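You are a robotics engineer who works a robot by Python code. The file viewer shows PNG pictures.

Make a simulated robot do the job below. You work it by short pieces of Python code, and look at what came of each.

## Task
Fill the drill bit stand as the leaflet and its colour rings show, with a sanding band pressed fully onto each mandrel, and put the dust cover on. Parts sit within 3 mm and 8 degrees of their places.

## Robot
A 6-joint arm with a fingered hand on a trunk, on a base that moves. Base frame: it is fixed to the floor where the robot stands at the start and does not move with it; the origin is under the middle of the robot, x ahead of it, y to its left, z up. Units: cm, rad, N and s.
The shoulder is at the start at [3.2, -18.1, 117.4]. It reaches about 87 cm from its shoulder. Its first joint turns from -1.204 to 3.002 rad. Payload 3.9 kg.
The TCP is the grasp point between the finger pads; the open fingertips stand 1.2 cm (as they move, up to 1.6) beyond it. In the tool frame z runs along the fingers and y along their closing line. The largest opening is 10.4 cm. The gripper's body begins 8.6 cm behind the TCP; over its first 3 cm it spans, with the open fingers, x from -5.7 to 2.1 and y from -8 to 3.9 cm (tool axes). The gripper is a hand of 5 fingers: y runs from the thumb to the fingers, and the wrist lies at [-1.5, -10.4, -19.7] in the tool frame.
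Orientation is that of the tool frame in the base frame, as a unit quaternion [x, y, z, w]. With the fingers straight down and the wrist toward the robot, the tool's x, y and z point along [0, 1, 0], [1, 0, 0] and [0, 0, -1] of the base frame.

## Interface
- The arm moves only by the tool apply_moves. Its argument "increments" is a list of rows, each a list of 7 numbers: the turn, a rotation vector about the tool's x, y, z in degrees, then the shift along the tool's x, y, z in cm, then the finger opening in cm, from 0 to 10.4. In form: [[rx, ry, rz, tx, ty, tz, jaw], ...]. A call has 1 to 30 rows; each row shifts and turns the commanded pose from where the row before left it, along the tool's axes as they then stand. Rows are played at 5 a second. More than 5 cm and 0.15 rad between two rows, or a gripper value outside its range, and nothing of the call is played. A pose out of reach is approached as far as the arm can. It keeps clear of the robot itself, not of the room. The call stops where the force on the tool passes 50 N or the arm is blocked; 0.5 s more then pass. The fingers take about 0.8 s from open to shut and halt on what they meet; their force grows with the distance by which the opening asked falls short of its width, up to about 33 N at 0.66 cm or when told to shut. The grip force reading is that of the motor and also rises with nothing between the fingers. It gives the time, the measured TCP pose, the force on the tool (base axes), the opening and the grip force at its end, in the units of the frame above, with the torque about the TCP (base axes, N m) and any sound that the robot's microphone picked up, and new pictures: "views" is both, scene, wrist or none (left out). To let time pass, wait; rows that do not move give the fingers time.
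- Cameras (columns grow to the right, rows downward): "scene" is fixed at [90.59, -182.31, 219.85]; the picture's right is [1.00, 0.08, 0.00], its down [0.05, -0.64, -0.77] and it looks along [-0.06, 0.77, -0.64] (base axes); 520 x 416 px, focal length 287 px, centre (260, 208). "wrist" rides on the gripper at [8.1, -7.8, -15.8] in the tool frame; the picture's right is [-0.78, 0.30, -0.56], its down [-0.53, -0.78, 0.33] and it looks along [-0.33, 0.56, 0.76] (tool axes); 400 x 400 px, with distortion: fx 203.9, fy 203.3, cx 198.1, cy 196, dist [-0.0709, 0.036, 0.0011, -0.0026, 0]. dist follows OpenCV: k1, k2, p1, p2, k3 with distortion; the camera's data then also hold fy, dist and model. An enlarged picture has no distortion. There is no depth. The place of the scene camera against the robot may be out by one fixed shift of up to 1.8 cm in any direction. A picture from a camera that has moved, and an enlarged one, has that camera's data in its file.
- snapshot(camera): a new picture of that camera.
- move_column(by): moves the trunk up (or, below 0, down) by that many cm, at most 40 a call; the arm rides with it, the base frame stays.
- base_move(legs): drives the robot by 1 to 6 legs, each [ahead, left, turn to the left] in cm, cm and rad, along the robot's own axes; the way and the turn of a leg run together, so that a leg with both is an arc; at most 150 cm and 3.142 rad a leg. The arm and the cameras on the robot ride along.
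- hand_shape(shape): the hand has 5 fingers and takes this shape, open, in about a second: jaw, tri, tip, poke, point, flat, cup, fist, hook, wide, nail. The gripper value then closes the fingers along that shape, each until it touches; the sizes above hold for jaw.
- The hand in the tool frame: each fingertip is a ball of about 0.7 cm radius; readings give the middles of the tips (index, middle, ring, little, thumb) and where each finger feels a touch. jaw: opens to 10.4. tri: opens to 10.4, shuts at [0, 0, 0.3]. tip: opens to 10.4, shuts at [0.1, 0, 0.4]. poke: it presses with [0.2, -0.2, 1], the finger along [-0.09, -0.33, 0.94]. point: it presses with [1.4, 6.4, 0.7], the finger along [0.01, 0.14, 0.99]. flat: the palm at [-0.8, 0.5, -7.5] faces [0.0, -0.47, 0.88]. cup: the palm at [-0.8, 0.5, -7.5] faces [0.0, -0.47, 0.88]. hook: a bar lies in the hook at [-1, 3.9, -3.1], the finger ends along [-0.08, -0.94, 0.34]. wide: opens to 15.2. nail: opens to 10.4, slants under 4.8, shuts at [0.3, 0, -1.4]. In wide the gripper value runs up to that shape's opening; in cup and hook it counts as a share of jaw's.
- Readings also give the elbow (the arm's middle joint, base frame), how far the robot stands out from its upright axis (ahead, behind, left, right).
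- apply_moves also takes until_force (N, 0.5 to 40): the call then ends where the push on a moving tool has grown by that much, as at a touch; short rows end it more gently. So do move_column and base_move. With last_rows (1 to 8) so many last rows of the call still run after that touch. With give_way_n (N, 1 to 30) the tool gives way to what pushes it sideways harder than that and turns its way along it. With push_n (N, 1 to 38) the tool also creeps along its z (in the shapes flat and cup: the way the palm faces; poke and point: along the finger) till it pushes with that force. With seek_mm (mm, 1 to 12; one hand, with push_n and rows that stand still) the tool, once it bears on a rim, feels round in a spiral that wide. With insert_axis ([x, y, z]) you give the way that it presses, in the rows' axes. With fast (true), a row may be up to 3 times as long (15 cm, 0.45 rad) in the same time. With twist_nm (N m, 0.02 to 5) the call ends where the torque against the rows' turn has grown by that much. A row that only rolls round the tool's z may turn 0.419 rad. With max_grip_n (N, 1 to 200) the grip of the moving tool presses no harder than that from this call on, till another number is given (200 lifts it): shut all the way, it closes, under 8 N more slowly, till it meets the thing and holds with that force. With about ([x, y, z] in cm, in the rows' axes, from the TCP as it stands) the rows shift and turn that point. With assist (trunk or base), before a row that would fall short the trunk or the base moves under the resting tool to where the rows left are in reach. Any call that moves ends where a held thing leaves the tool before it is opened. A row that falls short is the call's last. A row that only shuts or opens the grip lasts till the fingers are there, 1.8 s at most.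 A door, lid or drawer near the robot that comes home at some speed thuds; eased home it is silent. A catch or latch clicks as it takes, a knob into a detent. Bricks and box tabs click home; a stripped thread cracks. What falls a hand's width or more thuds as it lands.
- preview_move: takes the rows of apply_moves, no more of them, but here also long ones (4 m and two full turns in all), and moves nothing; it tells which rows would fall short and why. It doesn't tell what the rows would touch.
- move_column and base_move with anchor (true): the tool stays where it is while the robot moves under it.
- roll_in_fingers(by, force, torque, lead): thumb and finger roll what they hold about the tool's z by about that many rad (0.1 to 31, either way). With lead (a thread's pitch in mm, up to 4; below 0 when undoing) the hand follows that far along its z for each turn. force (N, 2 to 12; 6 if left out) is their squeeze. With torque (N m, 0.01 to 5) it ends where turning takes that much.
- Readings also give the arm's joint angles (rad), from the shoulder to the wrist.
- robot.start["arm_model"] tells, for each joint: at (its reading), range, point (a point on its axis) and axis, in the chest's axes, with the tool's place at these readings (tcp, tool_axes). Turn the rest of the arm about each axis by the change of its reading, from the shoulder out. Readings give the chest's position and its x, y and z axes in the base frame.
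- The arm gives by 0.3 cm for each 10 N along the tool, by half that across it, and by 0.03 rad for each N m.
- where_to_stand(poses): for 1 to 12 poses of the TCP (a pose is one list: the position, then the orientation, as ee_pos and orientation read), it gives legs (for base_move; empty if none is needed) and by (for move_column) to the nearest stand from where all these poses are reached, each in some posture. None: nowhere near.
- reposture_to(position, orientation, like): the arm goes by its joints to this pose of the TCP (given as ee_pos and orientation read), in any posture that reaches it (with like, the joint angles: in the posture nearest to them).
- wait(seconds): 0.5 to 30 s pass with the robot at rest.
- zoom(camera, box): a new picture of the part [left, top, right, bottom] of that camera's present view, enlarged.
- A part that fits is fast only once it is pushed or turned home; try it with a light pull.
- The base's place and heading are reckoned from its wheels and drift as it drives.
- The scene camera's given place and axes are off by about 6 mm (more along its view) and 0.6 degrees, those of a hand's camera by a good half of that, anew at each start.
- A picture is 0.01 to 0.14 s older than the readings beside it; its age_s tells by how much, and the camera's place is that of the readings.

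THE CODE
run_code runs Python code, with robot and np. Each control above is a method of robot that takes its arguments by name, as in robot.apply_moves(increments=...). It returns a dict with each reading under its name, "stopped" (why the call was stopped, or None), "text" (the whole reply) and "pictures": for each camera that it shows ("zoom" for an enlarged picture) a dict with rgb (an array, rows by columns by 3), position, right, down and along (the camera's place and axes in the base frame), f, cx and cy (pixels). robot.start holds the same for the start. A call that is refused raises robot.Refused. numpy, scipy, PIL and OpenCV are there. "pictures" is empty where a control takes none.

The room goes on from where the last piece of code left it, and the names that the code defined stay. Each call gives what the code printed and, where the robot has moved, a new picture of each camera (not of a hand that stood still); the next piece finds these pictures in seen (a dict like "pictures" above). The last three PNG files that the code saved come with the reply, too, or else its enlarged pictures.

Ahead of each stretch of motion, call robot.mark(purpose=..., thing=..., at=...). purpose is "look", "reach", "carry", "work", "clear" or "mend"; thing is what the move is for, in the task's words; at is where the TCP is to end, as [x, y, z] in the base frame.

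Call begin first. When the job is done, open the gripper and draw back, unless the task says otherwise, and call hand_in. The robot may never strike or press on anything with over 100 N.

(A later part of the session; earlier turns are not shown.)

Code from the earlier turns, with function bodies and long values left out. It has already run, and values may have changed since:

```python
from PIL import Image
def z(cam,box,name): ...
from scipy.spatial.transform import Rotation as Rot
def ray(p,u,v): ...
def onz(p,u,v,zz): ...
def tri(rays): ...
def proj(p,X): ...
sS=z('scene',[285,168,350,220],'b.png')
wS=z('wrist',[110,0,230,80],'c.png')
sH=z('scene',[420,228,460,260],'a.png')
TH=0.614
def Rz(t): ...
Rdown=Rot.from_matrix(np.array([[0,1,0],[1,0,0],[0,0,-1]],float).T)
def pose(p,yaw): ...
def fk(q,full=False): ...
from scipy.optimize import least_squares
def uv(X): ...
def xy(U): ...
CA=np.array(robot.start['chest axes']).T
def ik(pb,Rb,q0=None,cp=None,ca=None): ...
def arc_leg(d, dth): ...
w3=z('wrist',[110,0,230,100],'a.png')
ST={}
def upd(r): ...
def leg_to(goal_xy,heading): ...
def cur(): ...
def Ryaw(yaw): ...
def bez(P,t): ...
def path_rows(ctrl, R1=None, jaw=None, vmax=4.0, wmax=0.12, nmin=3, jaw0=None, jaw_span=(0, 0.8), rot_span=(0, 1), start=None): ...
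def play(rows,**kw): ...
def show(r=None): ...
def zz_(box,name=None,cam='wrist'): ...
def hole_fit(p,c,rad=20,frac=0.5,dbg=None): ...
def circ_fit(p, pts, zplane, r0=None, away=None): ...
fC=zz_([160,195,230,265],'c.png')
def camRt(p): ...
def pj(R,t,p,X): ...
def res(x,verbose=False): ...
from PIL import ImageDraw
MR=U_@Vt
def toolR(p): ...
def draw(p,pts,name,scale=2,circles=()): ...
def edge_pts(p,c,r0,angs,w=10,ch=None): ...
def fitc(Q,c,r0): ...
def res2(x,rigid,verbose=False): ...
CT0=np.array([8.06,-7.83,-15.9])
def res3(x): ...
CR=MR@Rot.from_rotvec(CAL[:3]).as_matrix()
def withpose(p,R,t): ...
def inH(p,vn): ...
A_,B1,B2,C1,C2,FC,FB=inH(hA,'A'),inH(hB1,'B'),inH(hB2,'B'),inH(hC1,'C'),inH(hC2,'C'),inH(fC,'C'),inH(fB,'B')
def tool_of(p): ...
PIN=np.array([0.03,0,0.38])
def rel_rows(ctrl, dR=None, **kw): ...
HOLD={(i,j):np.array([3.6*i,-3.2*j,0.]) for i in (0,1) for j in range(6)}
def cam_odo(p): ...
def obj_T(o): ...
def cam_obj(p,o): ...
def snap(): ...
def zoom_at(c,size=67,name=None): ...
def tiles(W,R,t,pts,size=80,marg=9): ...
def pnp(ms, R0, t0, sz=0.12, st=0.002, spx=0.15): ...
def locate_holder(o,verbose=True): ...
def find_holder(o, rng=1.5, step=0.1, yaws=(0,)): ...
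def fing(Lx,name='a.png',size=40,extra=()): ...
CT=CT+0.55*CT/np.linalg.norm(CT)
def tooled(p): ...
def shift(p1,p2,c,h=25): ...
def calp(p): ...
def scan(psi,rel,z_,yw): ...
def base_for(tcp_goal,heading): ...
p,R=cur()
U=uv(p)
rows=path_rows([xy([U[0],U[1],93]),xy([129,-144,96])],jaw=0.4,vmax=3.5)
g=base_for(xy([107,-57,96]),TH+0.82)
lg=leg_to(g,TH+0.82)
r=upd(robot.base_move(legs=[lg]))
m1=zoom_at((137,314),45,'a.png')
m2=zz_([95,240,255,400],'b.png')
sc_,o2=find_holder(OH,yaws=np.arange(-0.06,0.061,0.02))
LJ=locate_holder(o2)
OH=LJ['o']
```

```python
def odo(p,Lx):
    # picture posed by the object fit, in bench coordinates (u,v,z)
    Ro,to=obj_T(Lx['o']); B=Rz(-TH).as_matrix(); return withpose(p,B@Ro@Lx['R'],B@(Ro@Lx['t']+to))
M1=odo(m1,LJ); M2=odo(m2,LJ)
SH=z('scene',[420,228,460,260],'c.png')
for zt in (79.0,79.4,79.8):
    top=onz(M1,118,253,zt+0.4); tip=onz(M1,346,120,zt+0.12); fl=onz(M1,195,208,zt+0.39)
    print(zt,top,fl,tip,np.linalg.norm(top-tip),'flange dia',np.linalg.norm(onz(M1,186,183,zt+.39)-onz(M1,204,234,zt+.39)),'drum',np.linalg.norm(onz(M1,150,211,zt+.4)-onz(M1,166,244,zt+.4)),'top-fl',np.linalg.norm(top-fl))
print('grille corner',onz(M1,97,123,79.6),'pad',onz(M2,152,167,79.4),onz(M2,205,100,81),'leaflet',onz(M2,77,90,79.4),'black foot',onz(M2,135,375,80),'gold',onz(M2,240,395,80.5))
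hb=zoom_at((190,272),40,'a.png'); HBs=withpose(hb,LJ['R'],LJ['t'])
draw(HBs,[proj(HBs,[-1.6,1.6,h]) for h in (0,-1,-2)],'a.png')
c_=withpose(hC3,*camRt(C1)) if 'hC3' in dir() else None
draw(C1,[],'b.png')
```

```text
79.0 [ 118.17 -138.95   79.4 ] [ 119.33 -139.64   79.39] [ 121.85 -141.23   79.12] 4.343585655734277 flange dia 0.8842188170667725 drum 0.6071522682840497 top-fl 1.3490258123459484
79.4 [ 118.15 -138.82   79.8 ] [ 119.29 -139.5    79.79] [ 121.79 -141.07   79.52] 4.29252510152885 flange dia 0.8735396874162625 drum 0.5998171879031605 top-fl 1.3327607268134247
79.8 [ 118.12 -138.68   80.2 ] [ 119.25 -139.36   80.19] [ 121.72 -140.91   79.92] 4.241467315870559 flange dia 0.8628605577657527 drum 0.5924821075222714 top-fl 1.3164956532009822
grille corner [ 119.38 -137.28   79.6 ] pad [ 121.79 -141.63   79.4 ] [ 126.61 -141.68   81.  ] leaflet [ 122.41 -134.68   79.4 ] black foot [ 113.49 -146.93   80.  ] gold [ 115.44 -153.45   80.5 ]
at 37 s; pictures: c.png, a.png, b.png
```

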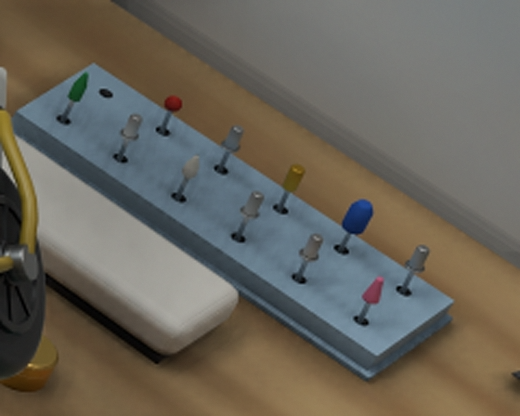

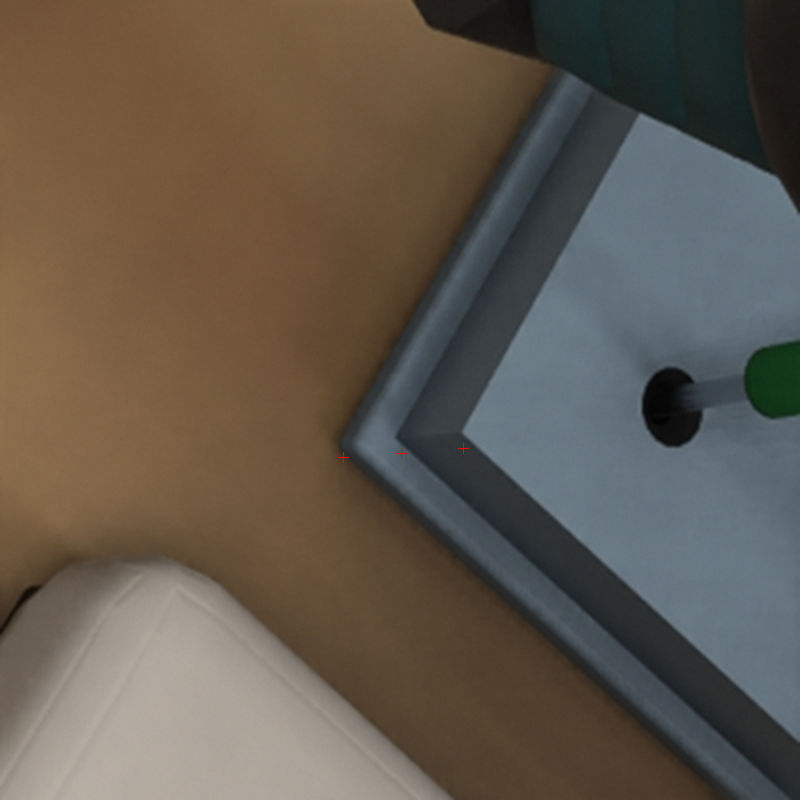

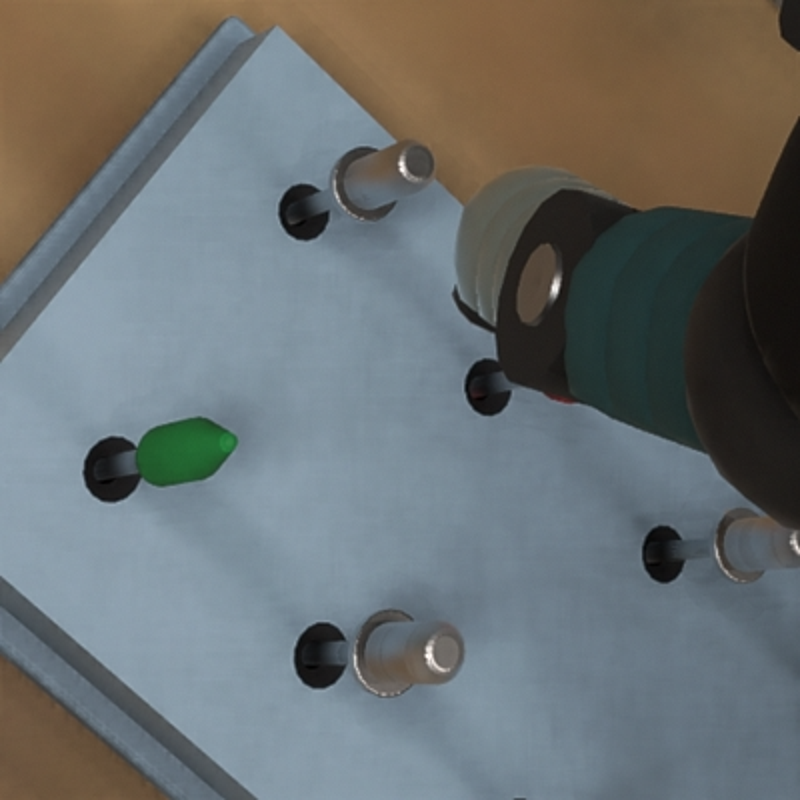

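```python
def Rtilt(yaw,al):
    # al>0: hand leans toward its +x side (camera side down)
    return Ryaw(yaw)*Rot.from_rotvec([0,-al,0])
print(np.array([uv(v) for v in Rtilt(1.02,0.78).as_matrix().T]))
CPB=np.array([-0.79,-0.39,117.6]); 
def ikb(base,psi,U,R,q0=None,dz=0):
    Bh=Rz(TH+psi); cp=xy([base[0],base[1],0])+Bh.apply(CPB+[0,0,dz]); ca=Bh.as_matrix()@CA
    q,e,pts=ik(xy(U),R.as_matrix(),q0=np.array([0.6,0.7,0,1.25,0.4,-1.25,0.4]) if q0 is None else q0,cp=cp,ca=ca)
    return q,round(e,2),uv(pts[3]).round(0),uv(pts[5]).round(0)
for base,psi in [((51.6,-139.4),0.873),((42,-143),0.8),((38,-150),0.8),((36,-146),0.7)]:
    print(base,psi)
    for U,yw,al in [([118.6,-139,81],1.02,0.78),([118.6,-139,86],1.02,0.7),([120,-139,94],0.3,0),([120,-139,94],0.3,-0.9)]:
        print('   ',*ikb(base,psi,U,Rtilt(yw,al)))
print('stand')
for base,psi in [((32,-66),0.8),((32,-74),0.8),((36,-76),0.7)]:
    for yw in (0,0.4,-0.4): print(base,psi,yw,*ikb(base,psi,[109.5,-62.5,85],Rtilt(yw,-0.9)))
Wj=odo(LJ['W'],LJ)
a=z('scene',[335,205,415,275],'a.png')
```

```text
[[-0.61  0.37 -0.7 ]
 [ 0.52  0.85  0.  ]
 [ 0.6  -0.37 -0.71]]
(51.6, -139.4) 0.873
    [-0.16  0.76  0.    1.92 -0.08 -1.    0.06] 0.0 [  83. -166.   93.] [ 102. -141.   96.]
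    [-0.25  1.09  0.    2.04  0.14 -1.05  0.31] 0.0 [  88. -169.  102.] [ 103. -142.  102.]
    [-0.01  1.41  0.    1.95  0.84 -1.22  1.06] 1.81 [  94. -168.  112.] [ 111. -142.  114.]
    [-0.3   1.65  0.    1.32  2.86 -0.56 -0.21] 4.99 [  95. -167.  119.] [ 120. -156.  104.]
(42, -143) 0.8
    [ 0.36  0.49  0.    1.47 -0.02 -0.91 -0.41] 0.0 [  76. -157.   90.] [ 102. -141.   96.]
    [ 0.41  0.57  0.    1.58  0.14 -1.09 -0.43] 0.0 [  78. -157.   92.] [ 103. -142.  102.]
    [ 0.77  0.66  0.    1.39  0.36 -1.5   0.32] 0.0 [  85. -154.   99.] [ 110. -144.  114.]
    [ 0.52  1.03  0.    1.23  1.57 -0.96  0.39] 0.0 [  84. -166.  103.] [ 115. -158.  105.]
(38, -150) 0.8
    [ 0.65  0.34  0.    1.11 -0.15 -0.81 -0.49] 0.0 [  74. -154.   93.] [ 102. -141.   96.]
    [ 0.7   0.38  0.    1.23 -0.01 -1.01 -0.55] 0.0 [  76. -155.   94.] [ 103. -142.  102.]
    [ 1.08  0.46  0.    0.95  0.13 -1.34  0.2 ] 0.0 [  82. -152.  104.] [ 110. -144.  114.]
    [ 0.95  0.76  0.    0.85  1.25 -1.09  0.24] 0.0 [  84. -162.  104.] [ 115. -158.  105.]
(36, -146) 0.7
    [ 0.75  0.29  0.    0.98 -0.1  -0.74 -0.62] 0.0 [  73. -151.   94.] [ 102. -141.   96.]
    [ 0.8   0.33  0.    1.09  0.03 -0.94 -0.67] 0.0 [  74. -151.   96.] [ 103. -142.  102.]
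    [ 1.23  0.39  0.    0.69  0.1  -1.22  0.09] 0.0 [  80. -149.  108.] [ 110. -144.  114.]
    [ 1.29  0.65  0.    0.37  1.15 -1.11 -0.07] 1.0 [  83. -157.  111.] [ 114. -158.  105.]
stand
(32, -66) 0.8 0 [ 0.21  0.94  0.    1.41  1.15 -0.56  0.87] 0.0 [ 70. -91.  98.] [ 99. -79.  96.]
(32, -66) 0.8 0.4 [ 0.66  0.88  0.    0.86  1.63 -1.07 -0.04] 0.0 [ 75. -84. 101.] [106. -82.  96.]
(32, -66) 0.8 -0.4 [ 0.14  0.78  0.    1.54  0.23 -0.66  1.76] 0.0 [ 67. -90.  94.] [ 93. -74.  96.]
(32, -74) 0.8 0 [ 0.42  0.7   0.    1.36  0.86 -0.7   0.91] 0.0 [ 70. -91.  94.] [ 99. -79.  96.]
(32, -74) 0.8 0.4 [ 0.76  0.73  0.    0.88  1.42 -1.03  0.07] 0.0 [ 75. -87. 100.] [106. -82.  96.]
(32, -74) 0.8 -0.4 [ 0.36  0.53  0.    1.45  0.09 -0.77  1.61] 0.0 [ 67. -88.  91.] [ 93. -74.  96.]
(36, -76) 0.7 0 [ 0.46  0.49  0.    1.46  0.66 -0.81  0.91] 0.0 [ 70. -91.  91.] [ 99. -79.  96.]
(36, -76) 0.7 0.4 [ 0.7   0.58  0.    1.11  1.24 -1.03  0.23] 0.0 [ 76. -90.  96.] [106. -82.  96.]
(36, -76) 0.7 -0.4 [ 0.42  0.3   0.    1.51 -0.03 -0.84  1.48] 0.0 [ 66. -87.  89.] [ 93. -74.  96.]
at 37 s; pictures: a.png
```

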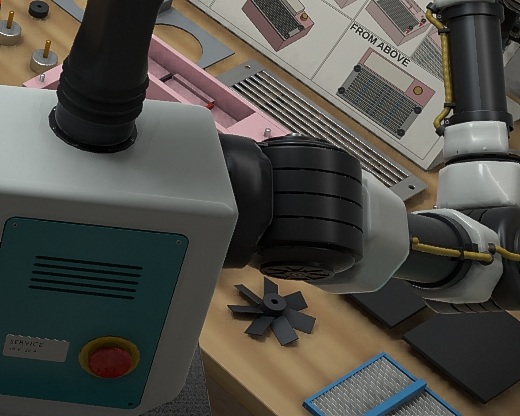

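```python
robot.mark(purpose='mend',thing='dropped mandrel: pick it up from the bench',at=list(map(float,xy([118.6,-139,81]))))
r=upd(robot.base_move(legs=[leg_to(xy([41,-145,0]),TH+0.8)])); show(r); print(uv(np.r_[ST['robot x, y, heading'][:2],0]),ST['robot x, y, heading'][2]-TH)
sc_,o2=find_holder(OH,yaws=np.arange(-0.04,0.041,0.02)); LK=locate_holder(o2); print(uv(LK['o'][:3]),LK['o'][3]-TH)
Wk=odo(LK['W'],dict(LK,o=OH)); c=proj(Wk,[120,-139.8,80.4]); print(c)
m3=zoom_at(c,45,'a.png')
```

```text
t 39.2 uv [ 116.19 -145.54   96.08] rot [-0.   -0.    0.17] F [-0.9, -1.0, -1.3] open 0.46 grip 0.1 stopped None tips [0.11, 0.89, 0.41] [-0.06, -0.94, 0.32]
[  40.92 -145.43    0.  ] 0.795
holder 4 holes, max px 0.05 dz,tilt [-0.0398, -0.0, 0.0001] tool [-14.5   -0.62  14.45] [-0.0006, -0.0014, 0.1697]
[ 130.61 -144.92   81.62] 0.0012737664015443073
[129.07 211.31]
at 39 s; pictures: scene, wrist, a.png
```

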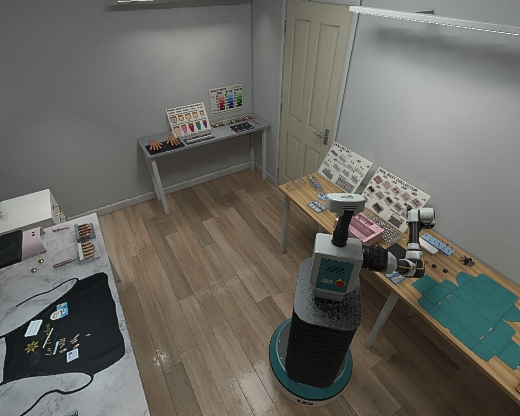

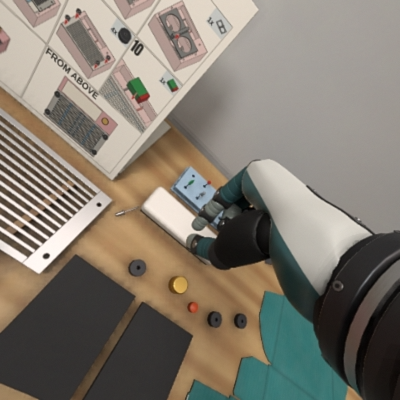

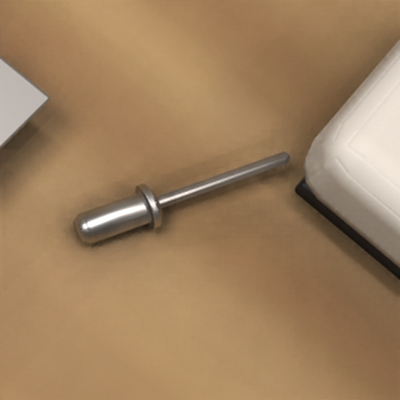

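```python
M3=odo(m3,dict(LK,o=OH))
def crop(p,box,name,k=4,pts=()):
    im=Image.fromarray(p['rgb']).crop(box).resize(((box[2]-box[0])*k,(box[3]-box[1])*k),Image.BICUBIC); d=ImageDraw.Draw(im)
    for c in pts:
        u,v=(np.array(c)-np.array(box[:2])+0.5)*k; d.line([u-4,v,u+4,v],fill=(255,0,0)); d.line([u,v-4,u,v+4],fill=(255,0,0))
    im.save(name)
res_={}
for n,p1,p2 in [('top',(117.5,253.5),(79,230)),('flange',(195,208),(149,207.5)),('tip',(346.5,120),(287.5,157.5)),('grille',(97,123),(48,98))]:
    x,e=tri([ray(M1,*p1),ray(M3,*p2)]); res_[n]=x; print(n,x,e)
print(np.linalg.norm(res_['top']-res_['tip']))
def outline(top,ax,prof,n=16):
    a_=np.cross(ax,[0.3,0.2,1] if abs(ax[2])<0.8 else [1,0,0]); a_/=np.linalg.norm(a_); b_=np.cross(ax,a_)
    return [[top+ax*s_+r_*(a_*np.cos(t)+b_*np.sin(t)) for t in np.linspace(0,2*np.pi,n+1)] for s_,r_ in prof]
def draw_model(p,rings,name,box=(0,0,400,400),k=2):
    im=Image.fromarray(p['rgb']).crop(box).resize(((box[2]-box[0])*k,(box[3]-box[1])*k),Image.BICUBIC); d=ImageDraw.Draw(im)
    for ring in rings:
        q=[tuple((proj(p,X)-np.array(box[:2])+0.5)*k) for X in ring]; d.line(q,fill=(255,0,0))
    im.save(name)
MPROF=[(0,0.19),(0.1,0.28),(1.2,0.42),(1.32,0.42),(4.2,0.118)]
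axm=res_['tip']-res_['top']; axm/=np.linalg.norm(axm); print(axm)
draw_model(M1,outline(res_['top'],axm,MPROF),'a.png',(90,90,370,290),3)
draw_model(M3,outline(res_['top'],axm,MPROF),'b.png',(50,120,330,280),3)
```

```text
top [ 118.11 -138.6    80.47] [0.012, 0.012]
flange [ 119.23 -139.25   80.49] [0.003, 0.003]
tip [ 121.57 -140.56   80.81] [0.004, 0.004]
grille [ 119.19 -136.71   81.6 ] [0.001, 0.001]
3.9945403372285364
[ 0.87 -0.49  0.09]
at 39 s; pictures: a.png, b.png
```

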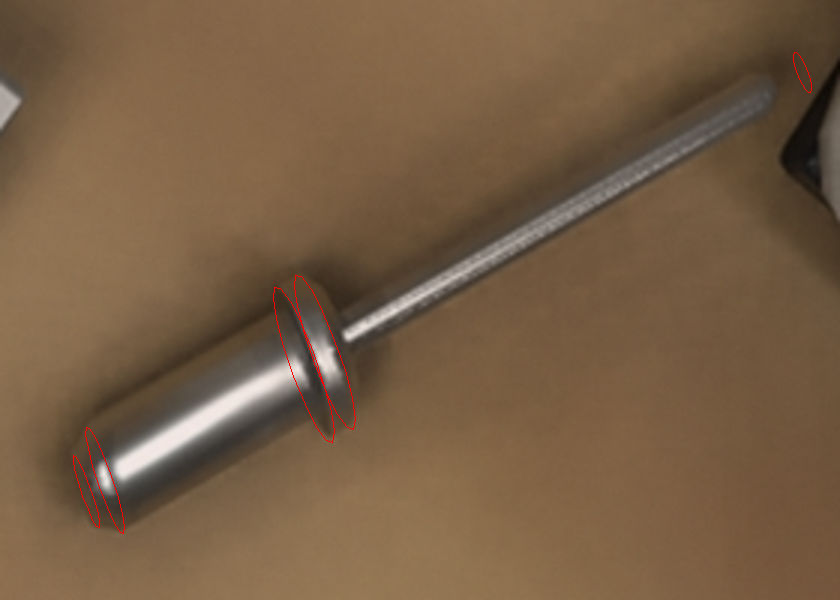

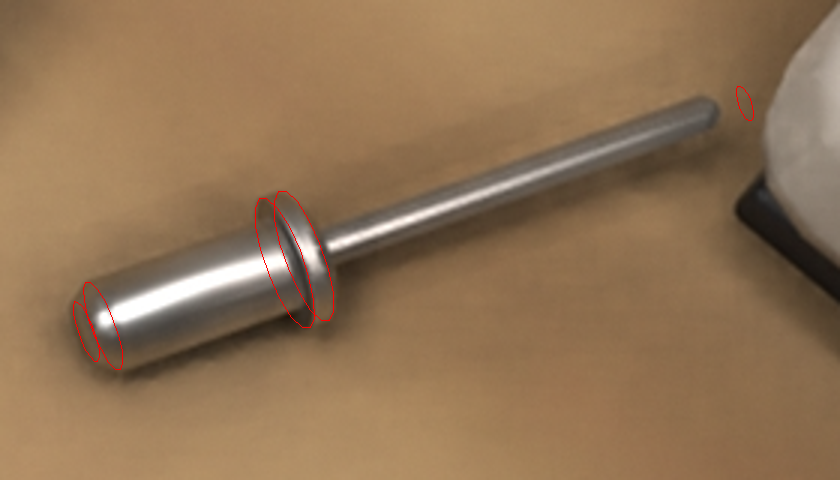

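```python
F1=tooled(zz_([170,150,290,270],'a.png'))
Image.fromarray(F1['rgb']).resize((800,800),Image.BICUBIC).save('a.png')
def onx(p,u,v,x):
    o,d=ray(p,u,v); return o+d*(x-o[0])/d[0]
FCt=tooled(fC)
print('index ball',onx(FCt,236,133,0.05),'DIP',onx(FCt,288,70,0.15),'DIP cap',onx(FCt,258,47,0.9),'thumb IP cap',onx(FCt,183,335,0.95))
g=z('wrist',[60,170,160,270],'b.png')
```

```text
index ball [0.05 1.72 0.25] DIP [ 0.15  2.61 -1.08] DIP cap [ 0.9   2.62 -1.13] thumb IP cap [ 0.95 -2.96 -1.91]
at 39 s; pictures: a.png, b.png
```

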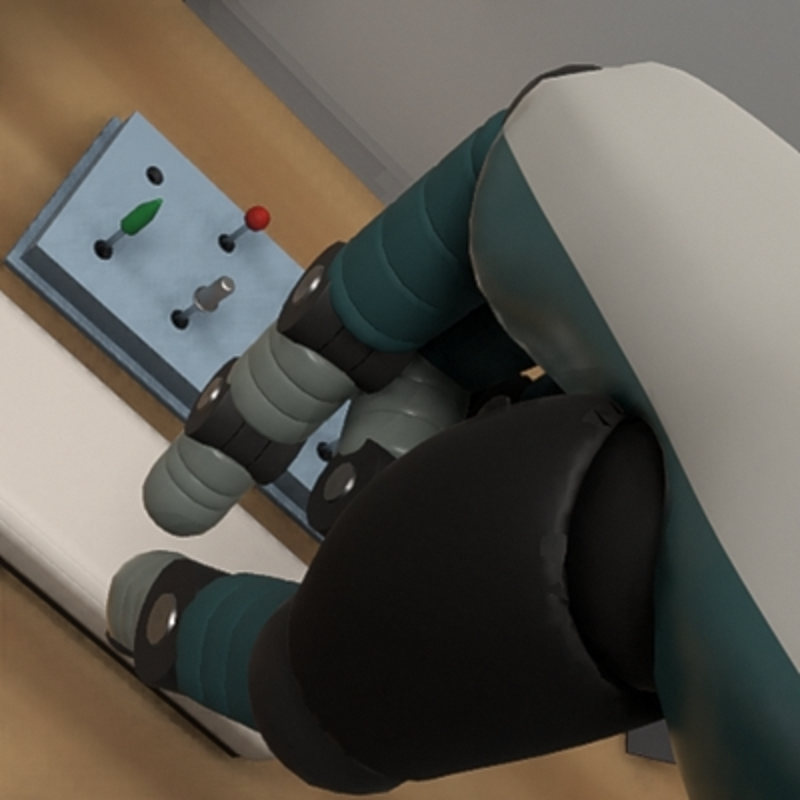

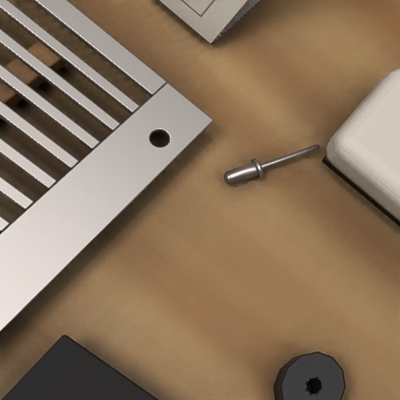

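```python
print('ball',onx(F1,183/2,494/2,0.08),'DIP',onx(F1,210/2,393/2,0.9),'PIP',onx(F1,308/2,287/2,1.05),'thumb IP',onx(F1,163/2,618/2,0.95))
top0=res_['top'].copy(); top0[2]=80.42
axm=np.array([0.87,-0.493,0.12]); axm/=np.linalg.norm(axm)
YAWM=np.arctan2(axm[1],axm[0])+np.pi/2; print(YAWM)
idx=np.array([[0.08,1.2,0.35],[0.15,2.25,-0.95],[0.3,3.3,-2.9],[0.6,3,-7]])
seg=np.concatenate([np.linspace(idx[i],idx[i+1],12) for i in range(3)])
def boxd(X,lo,hi): return np.linalg.norm(np.maximum(0,np.maximum(np.array(lo)-X,X-np.array(hi))),axis=-1)
for al in (0.6,0.7,0.78):
    for s_ in (2.3,2.6):
        Rb=(Rz(-TH)*Rtilt(YAWM,al)); pin=top0+axm*s_; pin[2]=80.75; tcp=pin-Rb.apply(PIN)
        X=tcp+Rb.apply(seg); print(al,s_,tcp,'index to grille',boxd(X,[105,-136.7,80],[119.2,-104,81.6]).min().round(2),'cam',tcp+Rb.apply(CT))
```

```text
ball [0.08 1.01 0.53] DIP [ 0.9   1.98 -0.84] PIP [ 1.05  3.   -3.01] thumb IP [ 0.95 -1.99 -1.77]
1.0552473193359175
0.6 2.3 [ 119.93 -139.63   81.08] index to grille 1.28 cam [ 101.41 -138.83   89.71]
0.6 2.6 [ 120.19 -139.78   81.08] index to grille 1.53 cam [ 101.67 -138.97   89.71]
0.7 2.3 [ 119.9  -139.62   81.06] index to grille 1.11 cam [ 100.71 -138.43   88.  ]
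0.7 2.6 [ 120.16 -139.76   81.06] index to grille 1.34 cam [ 100.97 -138.57   88.  ]
0.78 2.3 [ 119.88 -139.6    81.04] index to grille 0.96 cam [ 100.25 -138.17   86.58]
0.78 2.6 [ 120.14 -139.75   81.04] index to grille 1.18 cam [ 100.51 -138.32   86.58]
at 39 s; pictures: none, as the robot has not moved
```

```python
def trace(rows,pts):
    p,R=cur(); out=[]
    for w in rows:
        p=p+R.apply(w[3:6]); R=R*Rot.from_rotvec(np.radians(w[:3])); out.append(np.concatenate([uv(p+R.apply(x)) for x in pts]))
    return np.array(out)
AL=0.75
Rg=Rtilt(YAWM,AL); pin=top0+axm*2.55; pin[2]=80.75
goal=xy(pin)-Rg.apply(PIN)
rows=path_rows([goal+[0,0,9],goal+[0,0,3]],Rg,jaw=1.2,vmax=3)
print(trace(rows,[np.zeros(3),CT]))
pv=robot.preview_move(increments=rows)['text'].split('\n')[0]; print(pv)
if pv.startswith('every'):
    r=play(rows); show(r)
    Wn=snap(); Rc,tc=cam_odo(Wn); B=Rz(-TH).as_matrix()
    n1=withpose(zoom_at((205,250),90),B@Rc,B@tc)
    MPROF=[(0,0.19),(0.1,0.28),(1.2,0.42),(1.35,0.42),(4.0,0.118)]
    draw_model(n1,outline(top0,axm,MPROF),'a.png')
```

```text
[[ 116.42 -145.2    95.72  106.12 -137.87  111.78]
 [ 116.76 -144.69   95.17  105.7  -137.31  110.69]
 [ 117.19 -144.06   94.44  105.17 -136.69  109.25]
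 [ 117.66 -143.35   93.55  104.58 -136.11  107.48]
 [ 118.16 -142.61   92.52  103.94 -135.66  105.46]
 [ 118.65 -141.89   91.38  103.31 -135.41  103.24]
 [ 119.09 -141.23   90.16  102.72 -135.38  100.91]
 [ 119.47 -140.67   88.89  102.18 -135.6    98.55]
 [ 119.75 -140.25   87.63  101.71 -136.04   96.27]
 [ 119.95 -139.96   86.45  101.32 -136.64   94.19]
 [ 120.05 -139.81   85.41  101.01 -137.3    92.41]
 [ 120.09 -139.74   84.59  100.77 -137.92   91.02]
 [ 120.1  -139.73   84.05  100.63 -138.38   90.11]]
every row is in reach
t 42.2 uv [ 120.08 -139.62   84.14] rot [-0.68 -0.4   1.  ] F [0.2, 0.2, -0.1] open 1.19 grip 0.1 stopped None tips [0.08, 1.19, 0.43] [-0.01, -1.26, 0.26]
{"joints allow a turn about the tool's z of": [2.269, -1.571]}
at 42 s; pictures: scene, wrist, a.png
```

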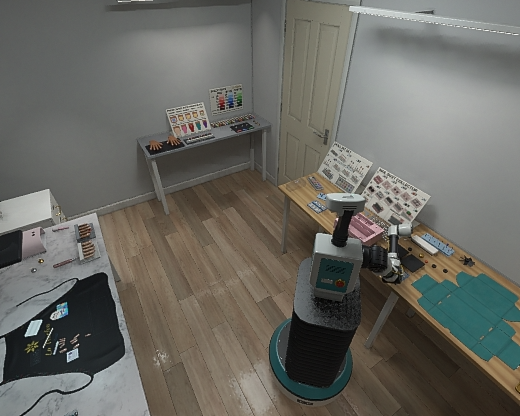

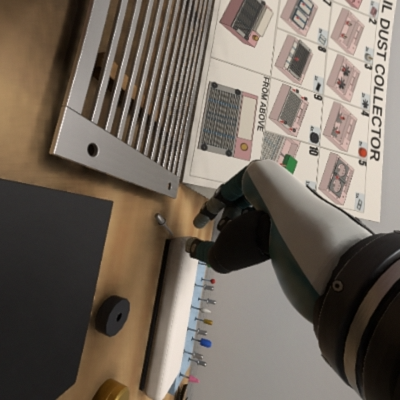

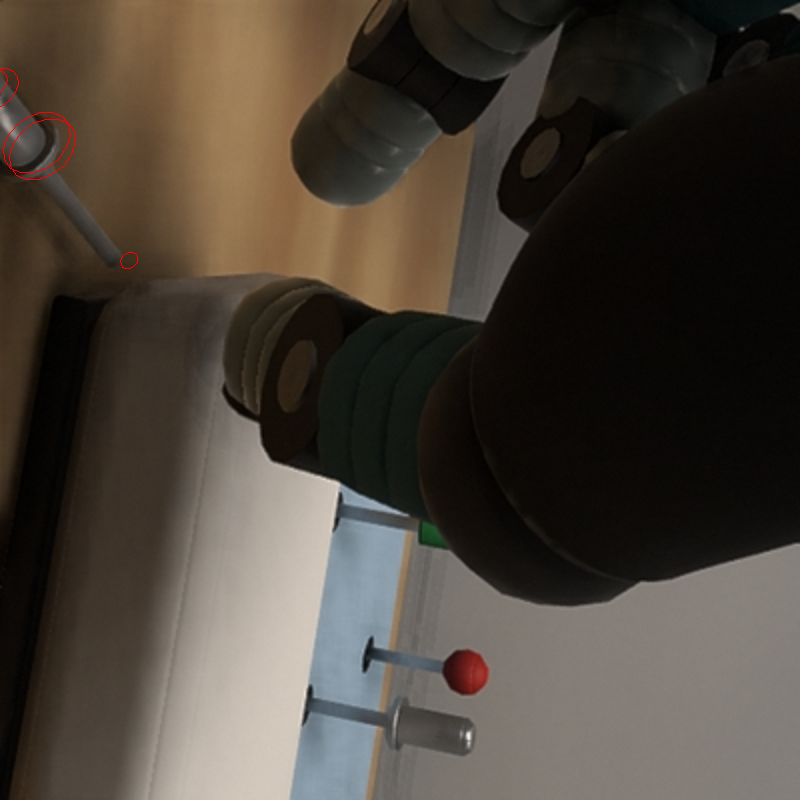

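```python
def bench(p):
    Rc,tc=cam_odo(p); B=Rz(-TH).as_matrix(); return withpose(p,B@Rc,B@tc)
n2=bench(zoom_at((167,226),40))
Image.fromarray(np.clip(n2['rgb']*1.8,0,255).astype(np.uint8)).resize((800,800),Image.BICUBIC).save('a.png')
print([proj(n2,top0+axm*s_)*2 for s_ in (0,1.2,4)])
n3=bench(zoom_at((205,310),70)); Ro,to=obj_T(OH)
draw(n3,[proj(n3,uv(Ro@X+to)) for X in HOLD.values()],'b.png')
```

```text
[array([227.78, 169.06]), array([331.49, 301.64]), array([542.52, 571.37])]
at 42 s; pictures: a.png, b.png
```

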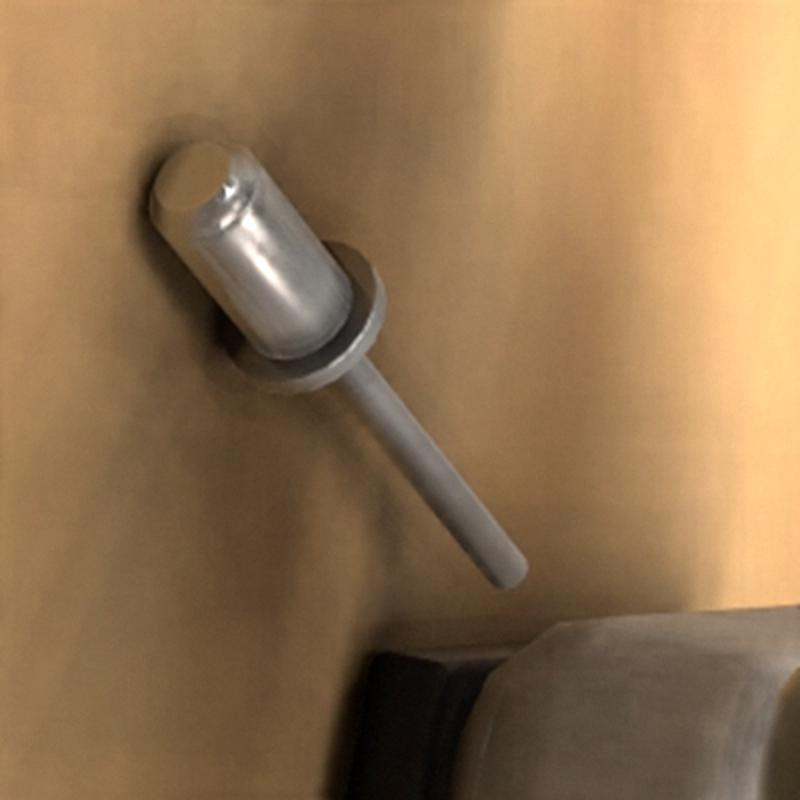

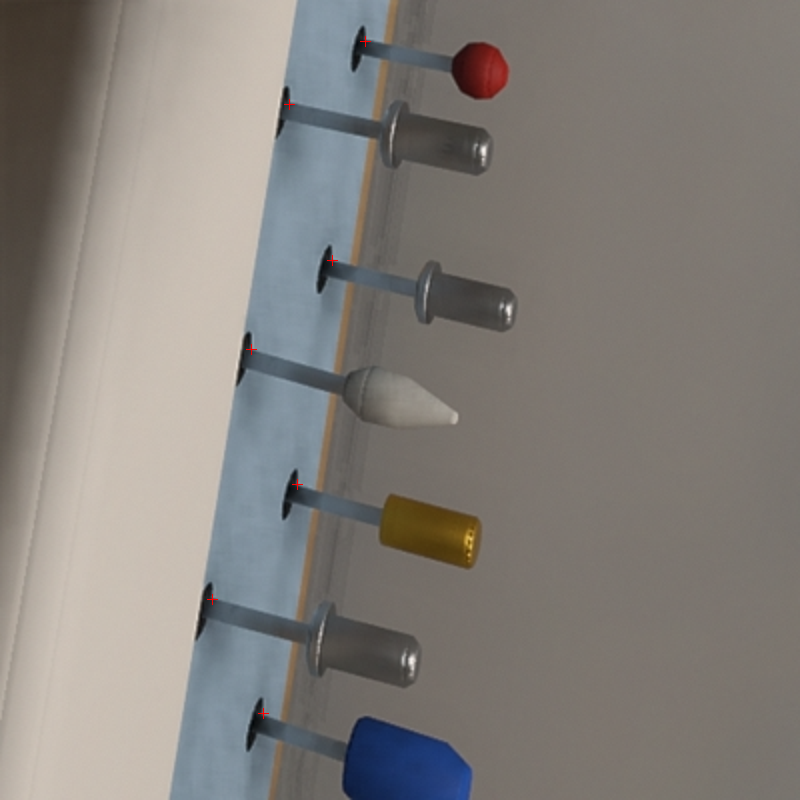

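```python
SIDE=n3
top1=top0+np.array(n2['right'])*(-0.167)+np.array(n2['down'])*0.04; print(top1)
Rt,tt=tool_of(n2); pin=top1+axm*2.55; print(pin,tt+Rt@PIN)
pin[2]=top1[2]-0.26+0.7
d=Rt.T@(pin-tt)-PIN; dn=Rt.T@np.array([0,0,-1.]); print(d)
rows=rel_rows([d-dn*0.5],jaw=1.2,vmax=1.0,nmin=4)+[[0,0,0,*map(float,dn*0.15),1.2]]*6
r=play(rows,until_force=2.5); show(r)
n4=bench(zoom_at((192,226),50)); Rt,tt=tool_of(n4); print('pin',tt+Rt@PIN)
n4['rgb']=np.clip(n4['rgb']*1.5,0,255).astype(np.uint8)
draw_model(n4,outline(top1,axm,MPROF),'a.png')
```

```text
[ 118.06 -138.67   80.27]
[ 120.26 -139.91   80.57] [ 120.24 -139.85   83.81]
[ 2.07 -0.04  2.31]
t 44.7 uv [ 120.01 -139.81   81.12] rot [-0.68 -0.4   1.  ] F [0.3, 0.9, 1.5] open 1.21 grip 0.1 stopped stopped in row 9: the force on the tool changed by as much as was asked; the commanded pose now lies on the row's line, as far along as the tool got tips [0.08, 1.19, 0.43] [0.08, -1.27, 0.32]
{'touch': [[0.32, 1.46, 1.21], None, None, None, None], "joints allow a turn about the tool's z of": [2.094, -1.396], 'stopped in row 9': "the force on the tool changed by as much as was asked; the commanded pose now lies on the row's line, as far along as the tool got"}
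pin [ 120.17 -140.     80.76]
at 45 s; pictures: scene, wrist, a.png
```

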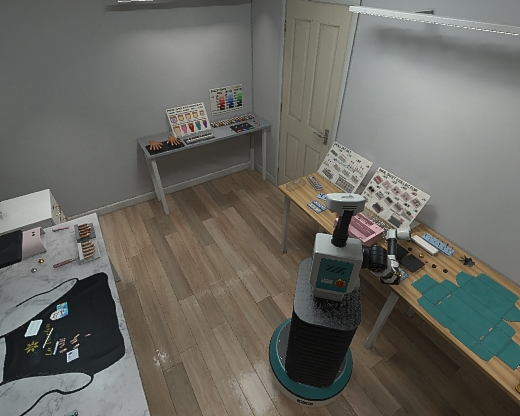

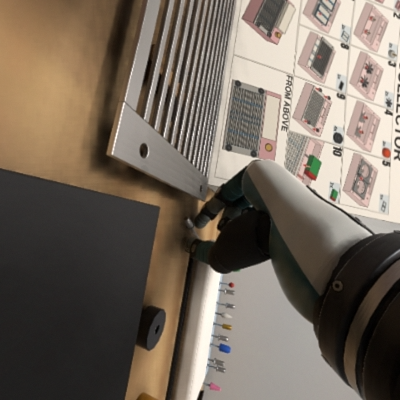

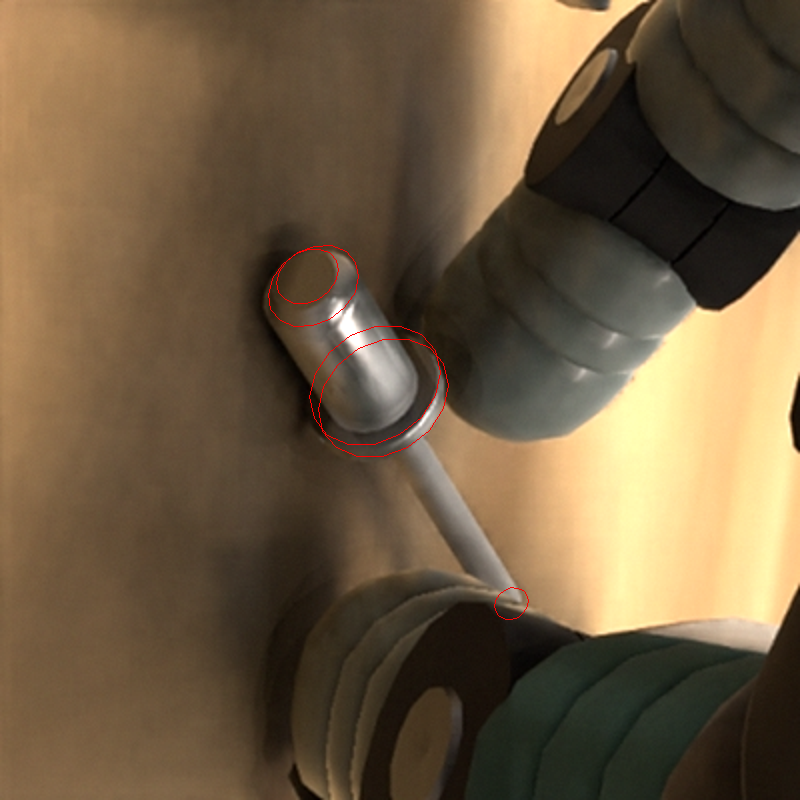

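```python
r=play([[0,0,0,*map(float,dn*0.1+np.array([0,0.06,0])),1.2],[0,0,0,0,0,0,0],[0,0,0,0,0,0,0],[0,0,0,0,0,0,0]],max_grip_n=5); show(r)
n5=bench(zoom_at((192,226),50)); Rt,tt=tool_of(n5); print('pin',tt+Rt@PIN)
n5['rgb']=np.clip(n5['rgb']*1.5,0,255).astype(np.uint8)
draw_model(n5,outline(top1,axm,MPROF),'a.png')
```

```text
t 46.3 uv [ 120.07 -139.64   81.11] rot [-0.68 -0.4   1.  ] F [0.8, -0.3, 3.2] open 0.0 grip 4.5 stopped None tips [0.18, 0.03, 0.28] [-0.17, -0.63, 0.3]
{'mean force': [0.3, 0.74, 2.53], "joints allow a turn about the tool's z of": [2.094, -1.396]}
pin [ 120.28 -139.79   80.8 ]
at 46 s; pictures: scene, wrist, a.png
```

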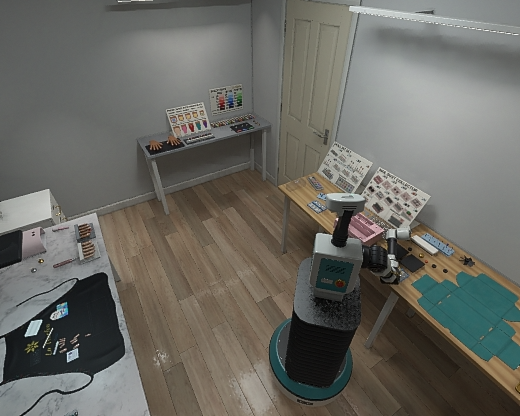

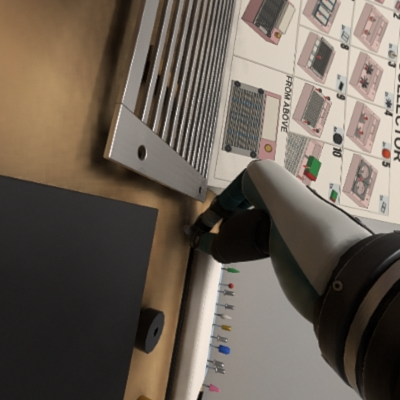

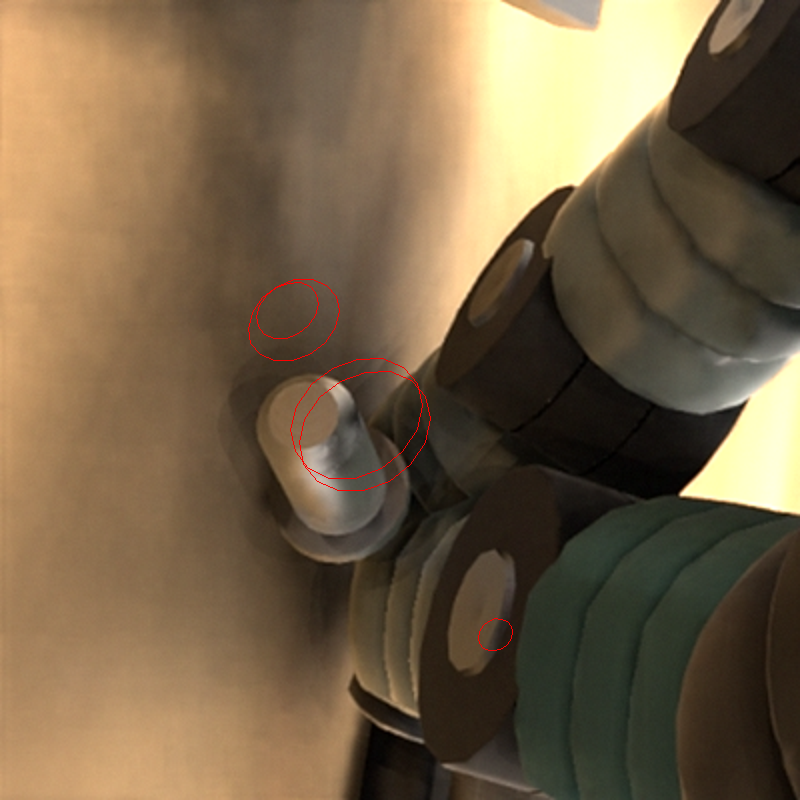

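```python
r=play([[0,0,0,*map(float,-dn*0.4),0]]*2+[[0,0,0,0,0,0,0]]); show(r); print(ST['fingertips'])
n6=bench(zoom_at((190,230),50)); Rt,tt=tool_of(n6); print('pin',tt+Rt@PIN)
n6['rgb']=np.clip(n6['rgb']*1.5,0,255).astype(np.uint8)
draw_model(n6,outline(top1,axm,MPROF),'a.png')
```

```text
t 47.4 uv [ 120.04 -139.71   81.7 ] rot [-0.68 -0.4   1.  ] F [-0.3, 0.6, 0.6] open 0.0 grip 5.1 stopped None tips [0.2, 0.28, 0.4] [-0.07, -0.47, 0.37]
{"joints allow a turn about the tool's z of": [2.094, -1.396]}
[[0.2, 0.28, 0.4], [-0.81, -0.28, -5.05], [-2.56, -0.67, -5.71], [-3.62, -0.75, -6.42], [-0.07, -0.47, 0.37]]
pin [ 120.22 -139.84   81.43]
at 48 s; pictures: scene, wrist, a.png
```

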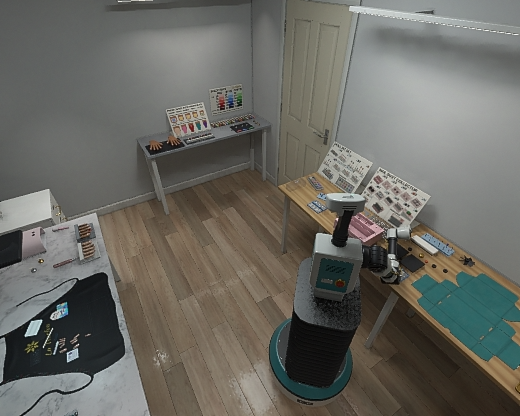

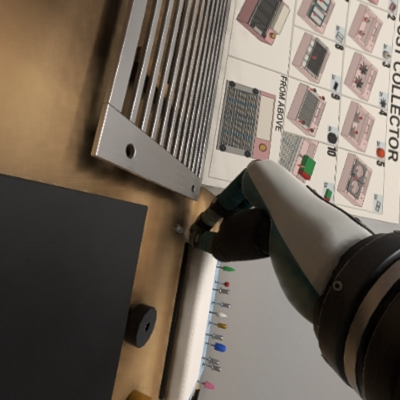

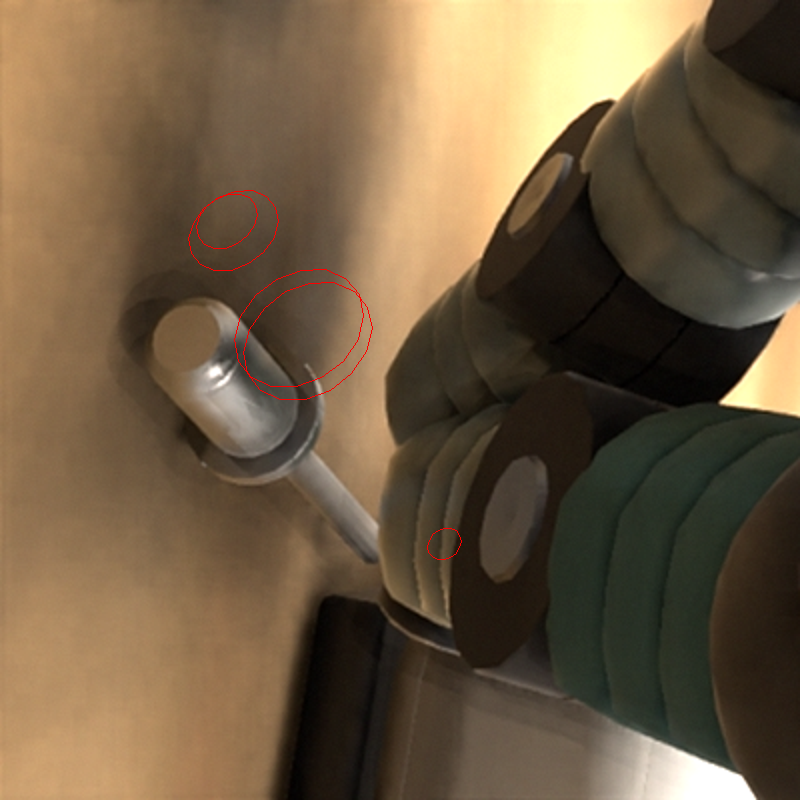

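```python
def lying_fit(p,ptop,pfl,pshank,ztop=80.27,x0=None,sz=0.05):
    def mk(x): return np.array([x[0],x[1],x[3]]),np.array([np.cos(x[2])*0.993,np.sin(x[2])*0.993,0.12])
    def f(x):
        t,a_=mk(x); A=proj(p,t); Bq=proj(p,t+a_*4); nrm=np.array([-(Bq-A)[1],(Bq-A)[0]]); nrm/=np.linalg.norm(nrm)
        return np.r_[(A-ptop)/1.0,(proj(p,t+a_*1.2)-pfl)/1.0,(np.array(pshank)-A)@nrm/1.0,(x[3]-ztop)/sz]
    s=least_squares(f,[118,-139.4,-0.5,ztop] if x0 is None else x0); return (*mk(s.x),s.fun)
top2,ax2,e=lying_fit(n6,np.array([186,337])/2-.5,np.array([252,418])/2-.5,np.array([366,540])/2-.5); print(top2,ax2,np.arctan2(ax2[1],ax2[0]),e)
draw_model(n6,outline(top2,ax2,MPROF),'a.png')
YAW2=np.arctan2(ax2[1],ax2[0])+np.pi/2
for al in (0.5,0.6,0.7,0.75):
    Rb=(Rz(-TH)*Rtilt(YAW2,al)); pin=top2+ax2*0.65; pin[2]=80.72; tcp=pin-Rb.apply(PIN)
    X=tcp+Rb.apply(seg); print(al,tcp,'index to grille',boxd(X,[105,-136.7,81.2],[119.2,-104,81.6]).min().round(2),'cam',tcp+Rb.apply(CT))
x,e=tri([ray(M1,97,123),ray(M3,48,98)]); g=bench(zoom_at((197,188),40)); draw(g,[proj(g,x)],'b.png')
```

```text
[ 117.81 -139.34   80.19] [ 0.9  -0.42  0.12] -0.43143134696237806 [-3.5  -1.69  3.77  2.03  0.35 -1.52]
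0.5 [ 118.26 -139.55   81.07] index to grille 0.57 cam [ 100.6  -140.69   91.3 ]
0.6 [ 118.23 -139.53   81.05] index to grille 0.48 cam [  99.71 -140.28   89.68]
0.7 [ 118.2  -139.52   81.03] index to grille 0.37 cam [  98.97 -139.95   87.97]
0.75 [ 118.18 -139.51   81.02] index to grille 0.3 cam [  98.66 -139.8    87.08]
at 48 s; pictures: a.png, b.png
```

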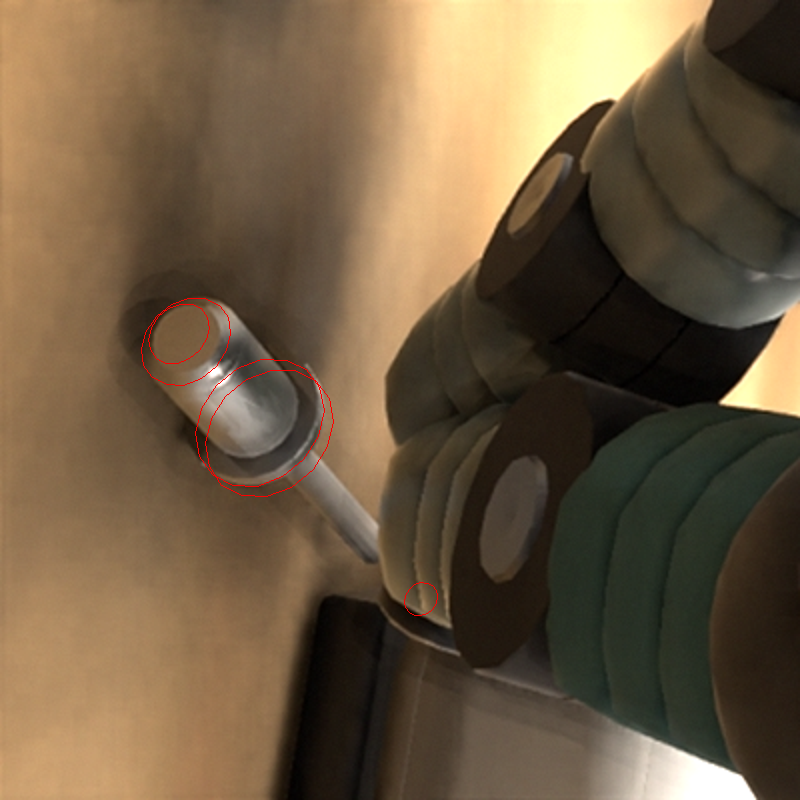

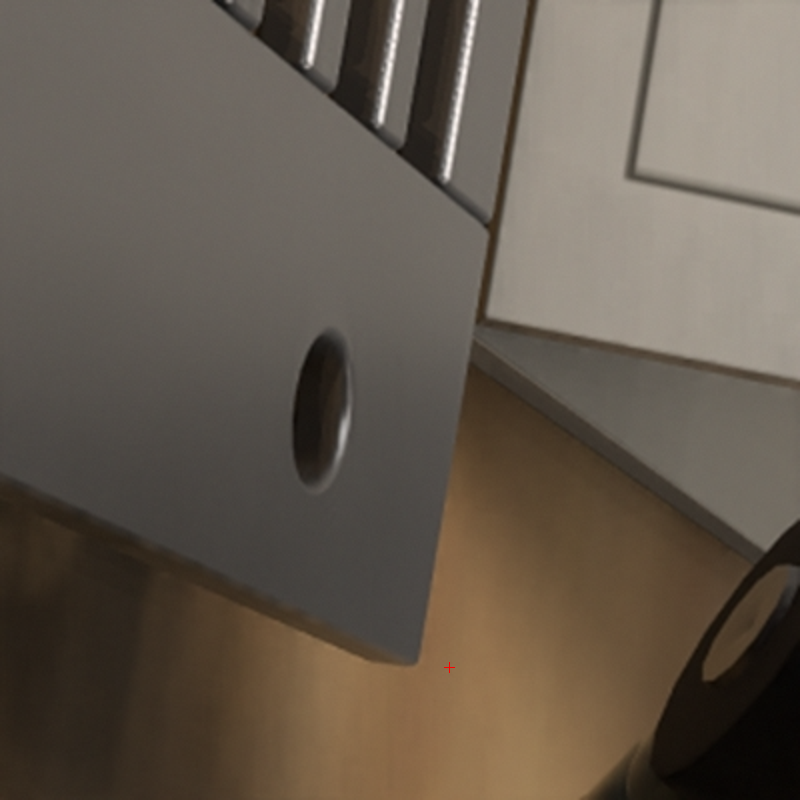

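```python
Rt,tt=tool_of(n6); pin=top2+ax2*1.6; pin[2]=80.85
Rb=Rot.from_matrix(Rt); X=pin-Rt@PIN+Rb.apply(seg); print('index to grille',boxd(X,[105,-136.7,81.1],[119.2,-104,81.5]).min().round(2))
d=Rt.T@(pin-tt)-PIN; print(d)
up=-dn
rows=[[0,0,0,*map(float,up*0.4),0.6],[0,0,0,0,0,0,1.2]]
dh=d-dn*(d@dn)
rows+=rel_rows([dh,d+dn*0.4],jaw=1.2,jaw0=1.2,vmax=0.6)
r=play(rows,until_force=3); show(r)
n7=bench(zoom_at((190,230),60)); Rt,tt=tool_of(n7); print('pin',tt+Rt@PIN)
n7['rgb']=np.clip(n7['rgb']*1.5,0,255).astype(np.uint8)
draw_model(n7,outline(top2,ax2,MPROF),'a.png')
```

```text
index to grille 0.75
[ 0.94 -0.62 -0.09]
t 50.0 uv [ 119.09 -139.93   81.26] rot [-0.68 -0.39  1.  ] F [0.2, -1.6, 0.4] open 1.23 grip 0.0 stopped None tips [0.11, 1.32, 0.44] [0.01, -1.45, 0.39]
{"joints allow a turn about the tool's z of": [2.269, -1.571]}
pin [ 119.3  -140.1    80.89]
at 50 s; pictures: scene, wrist, a.png
```

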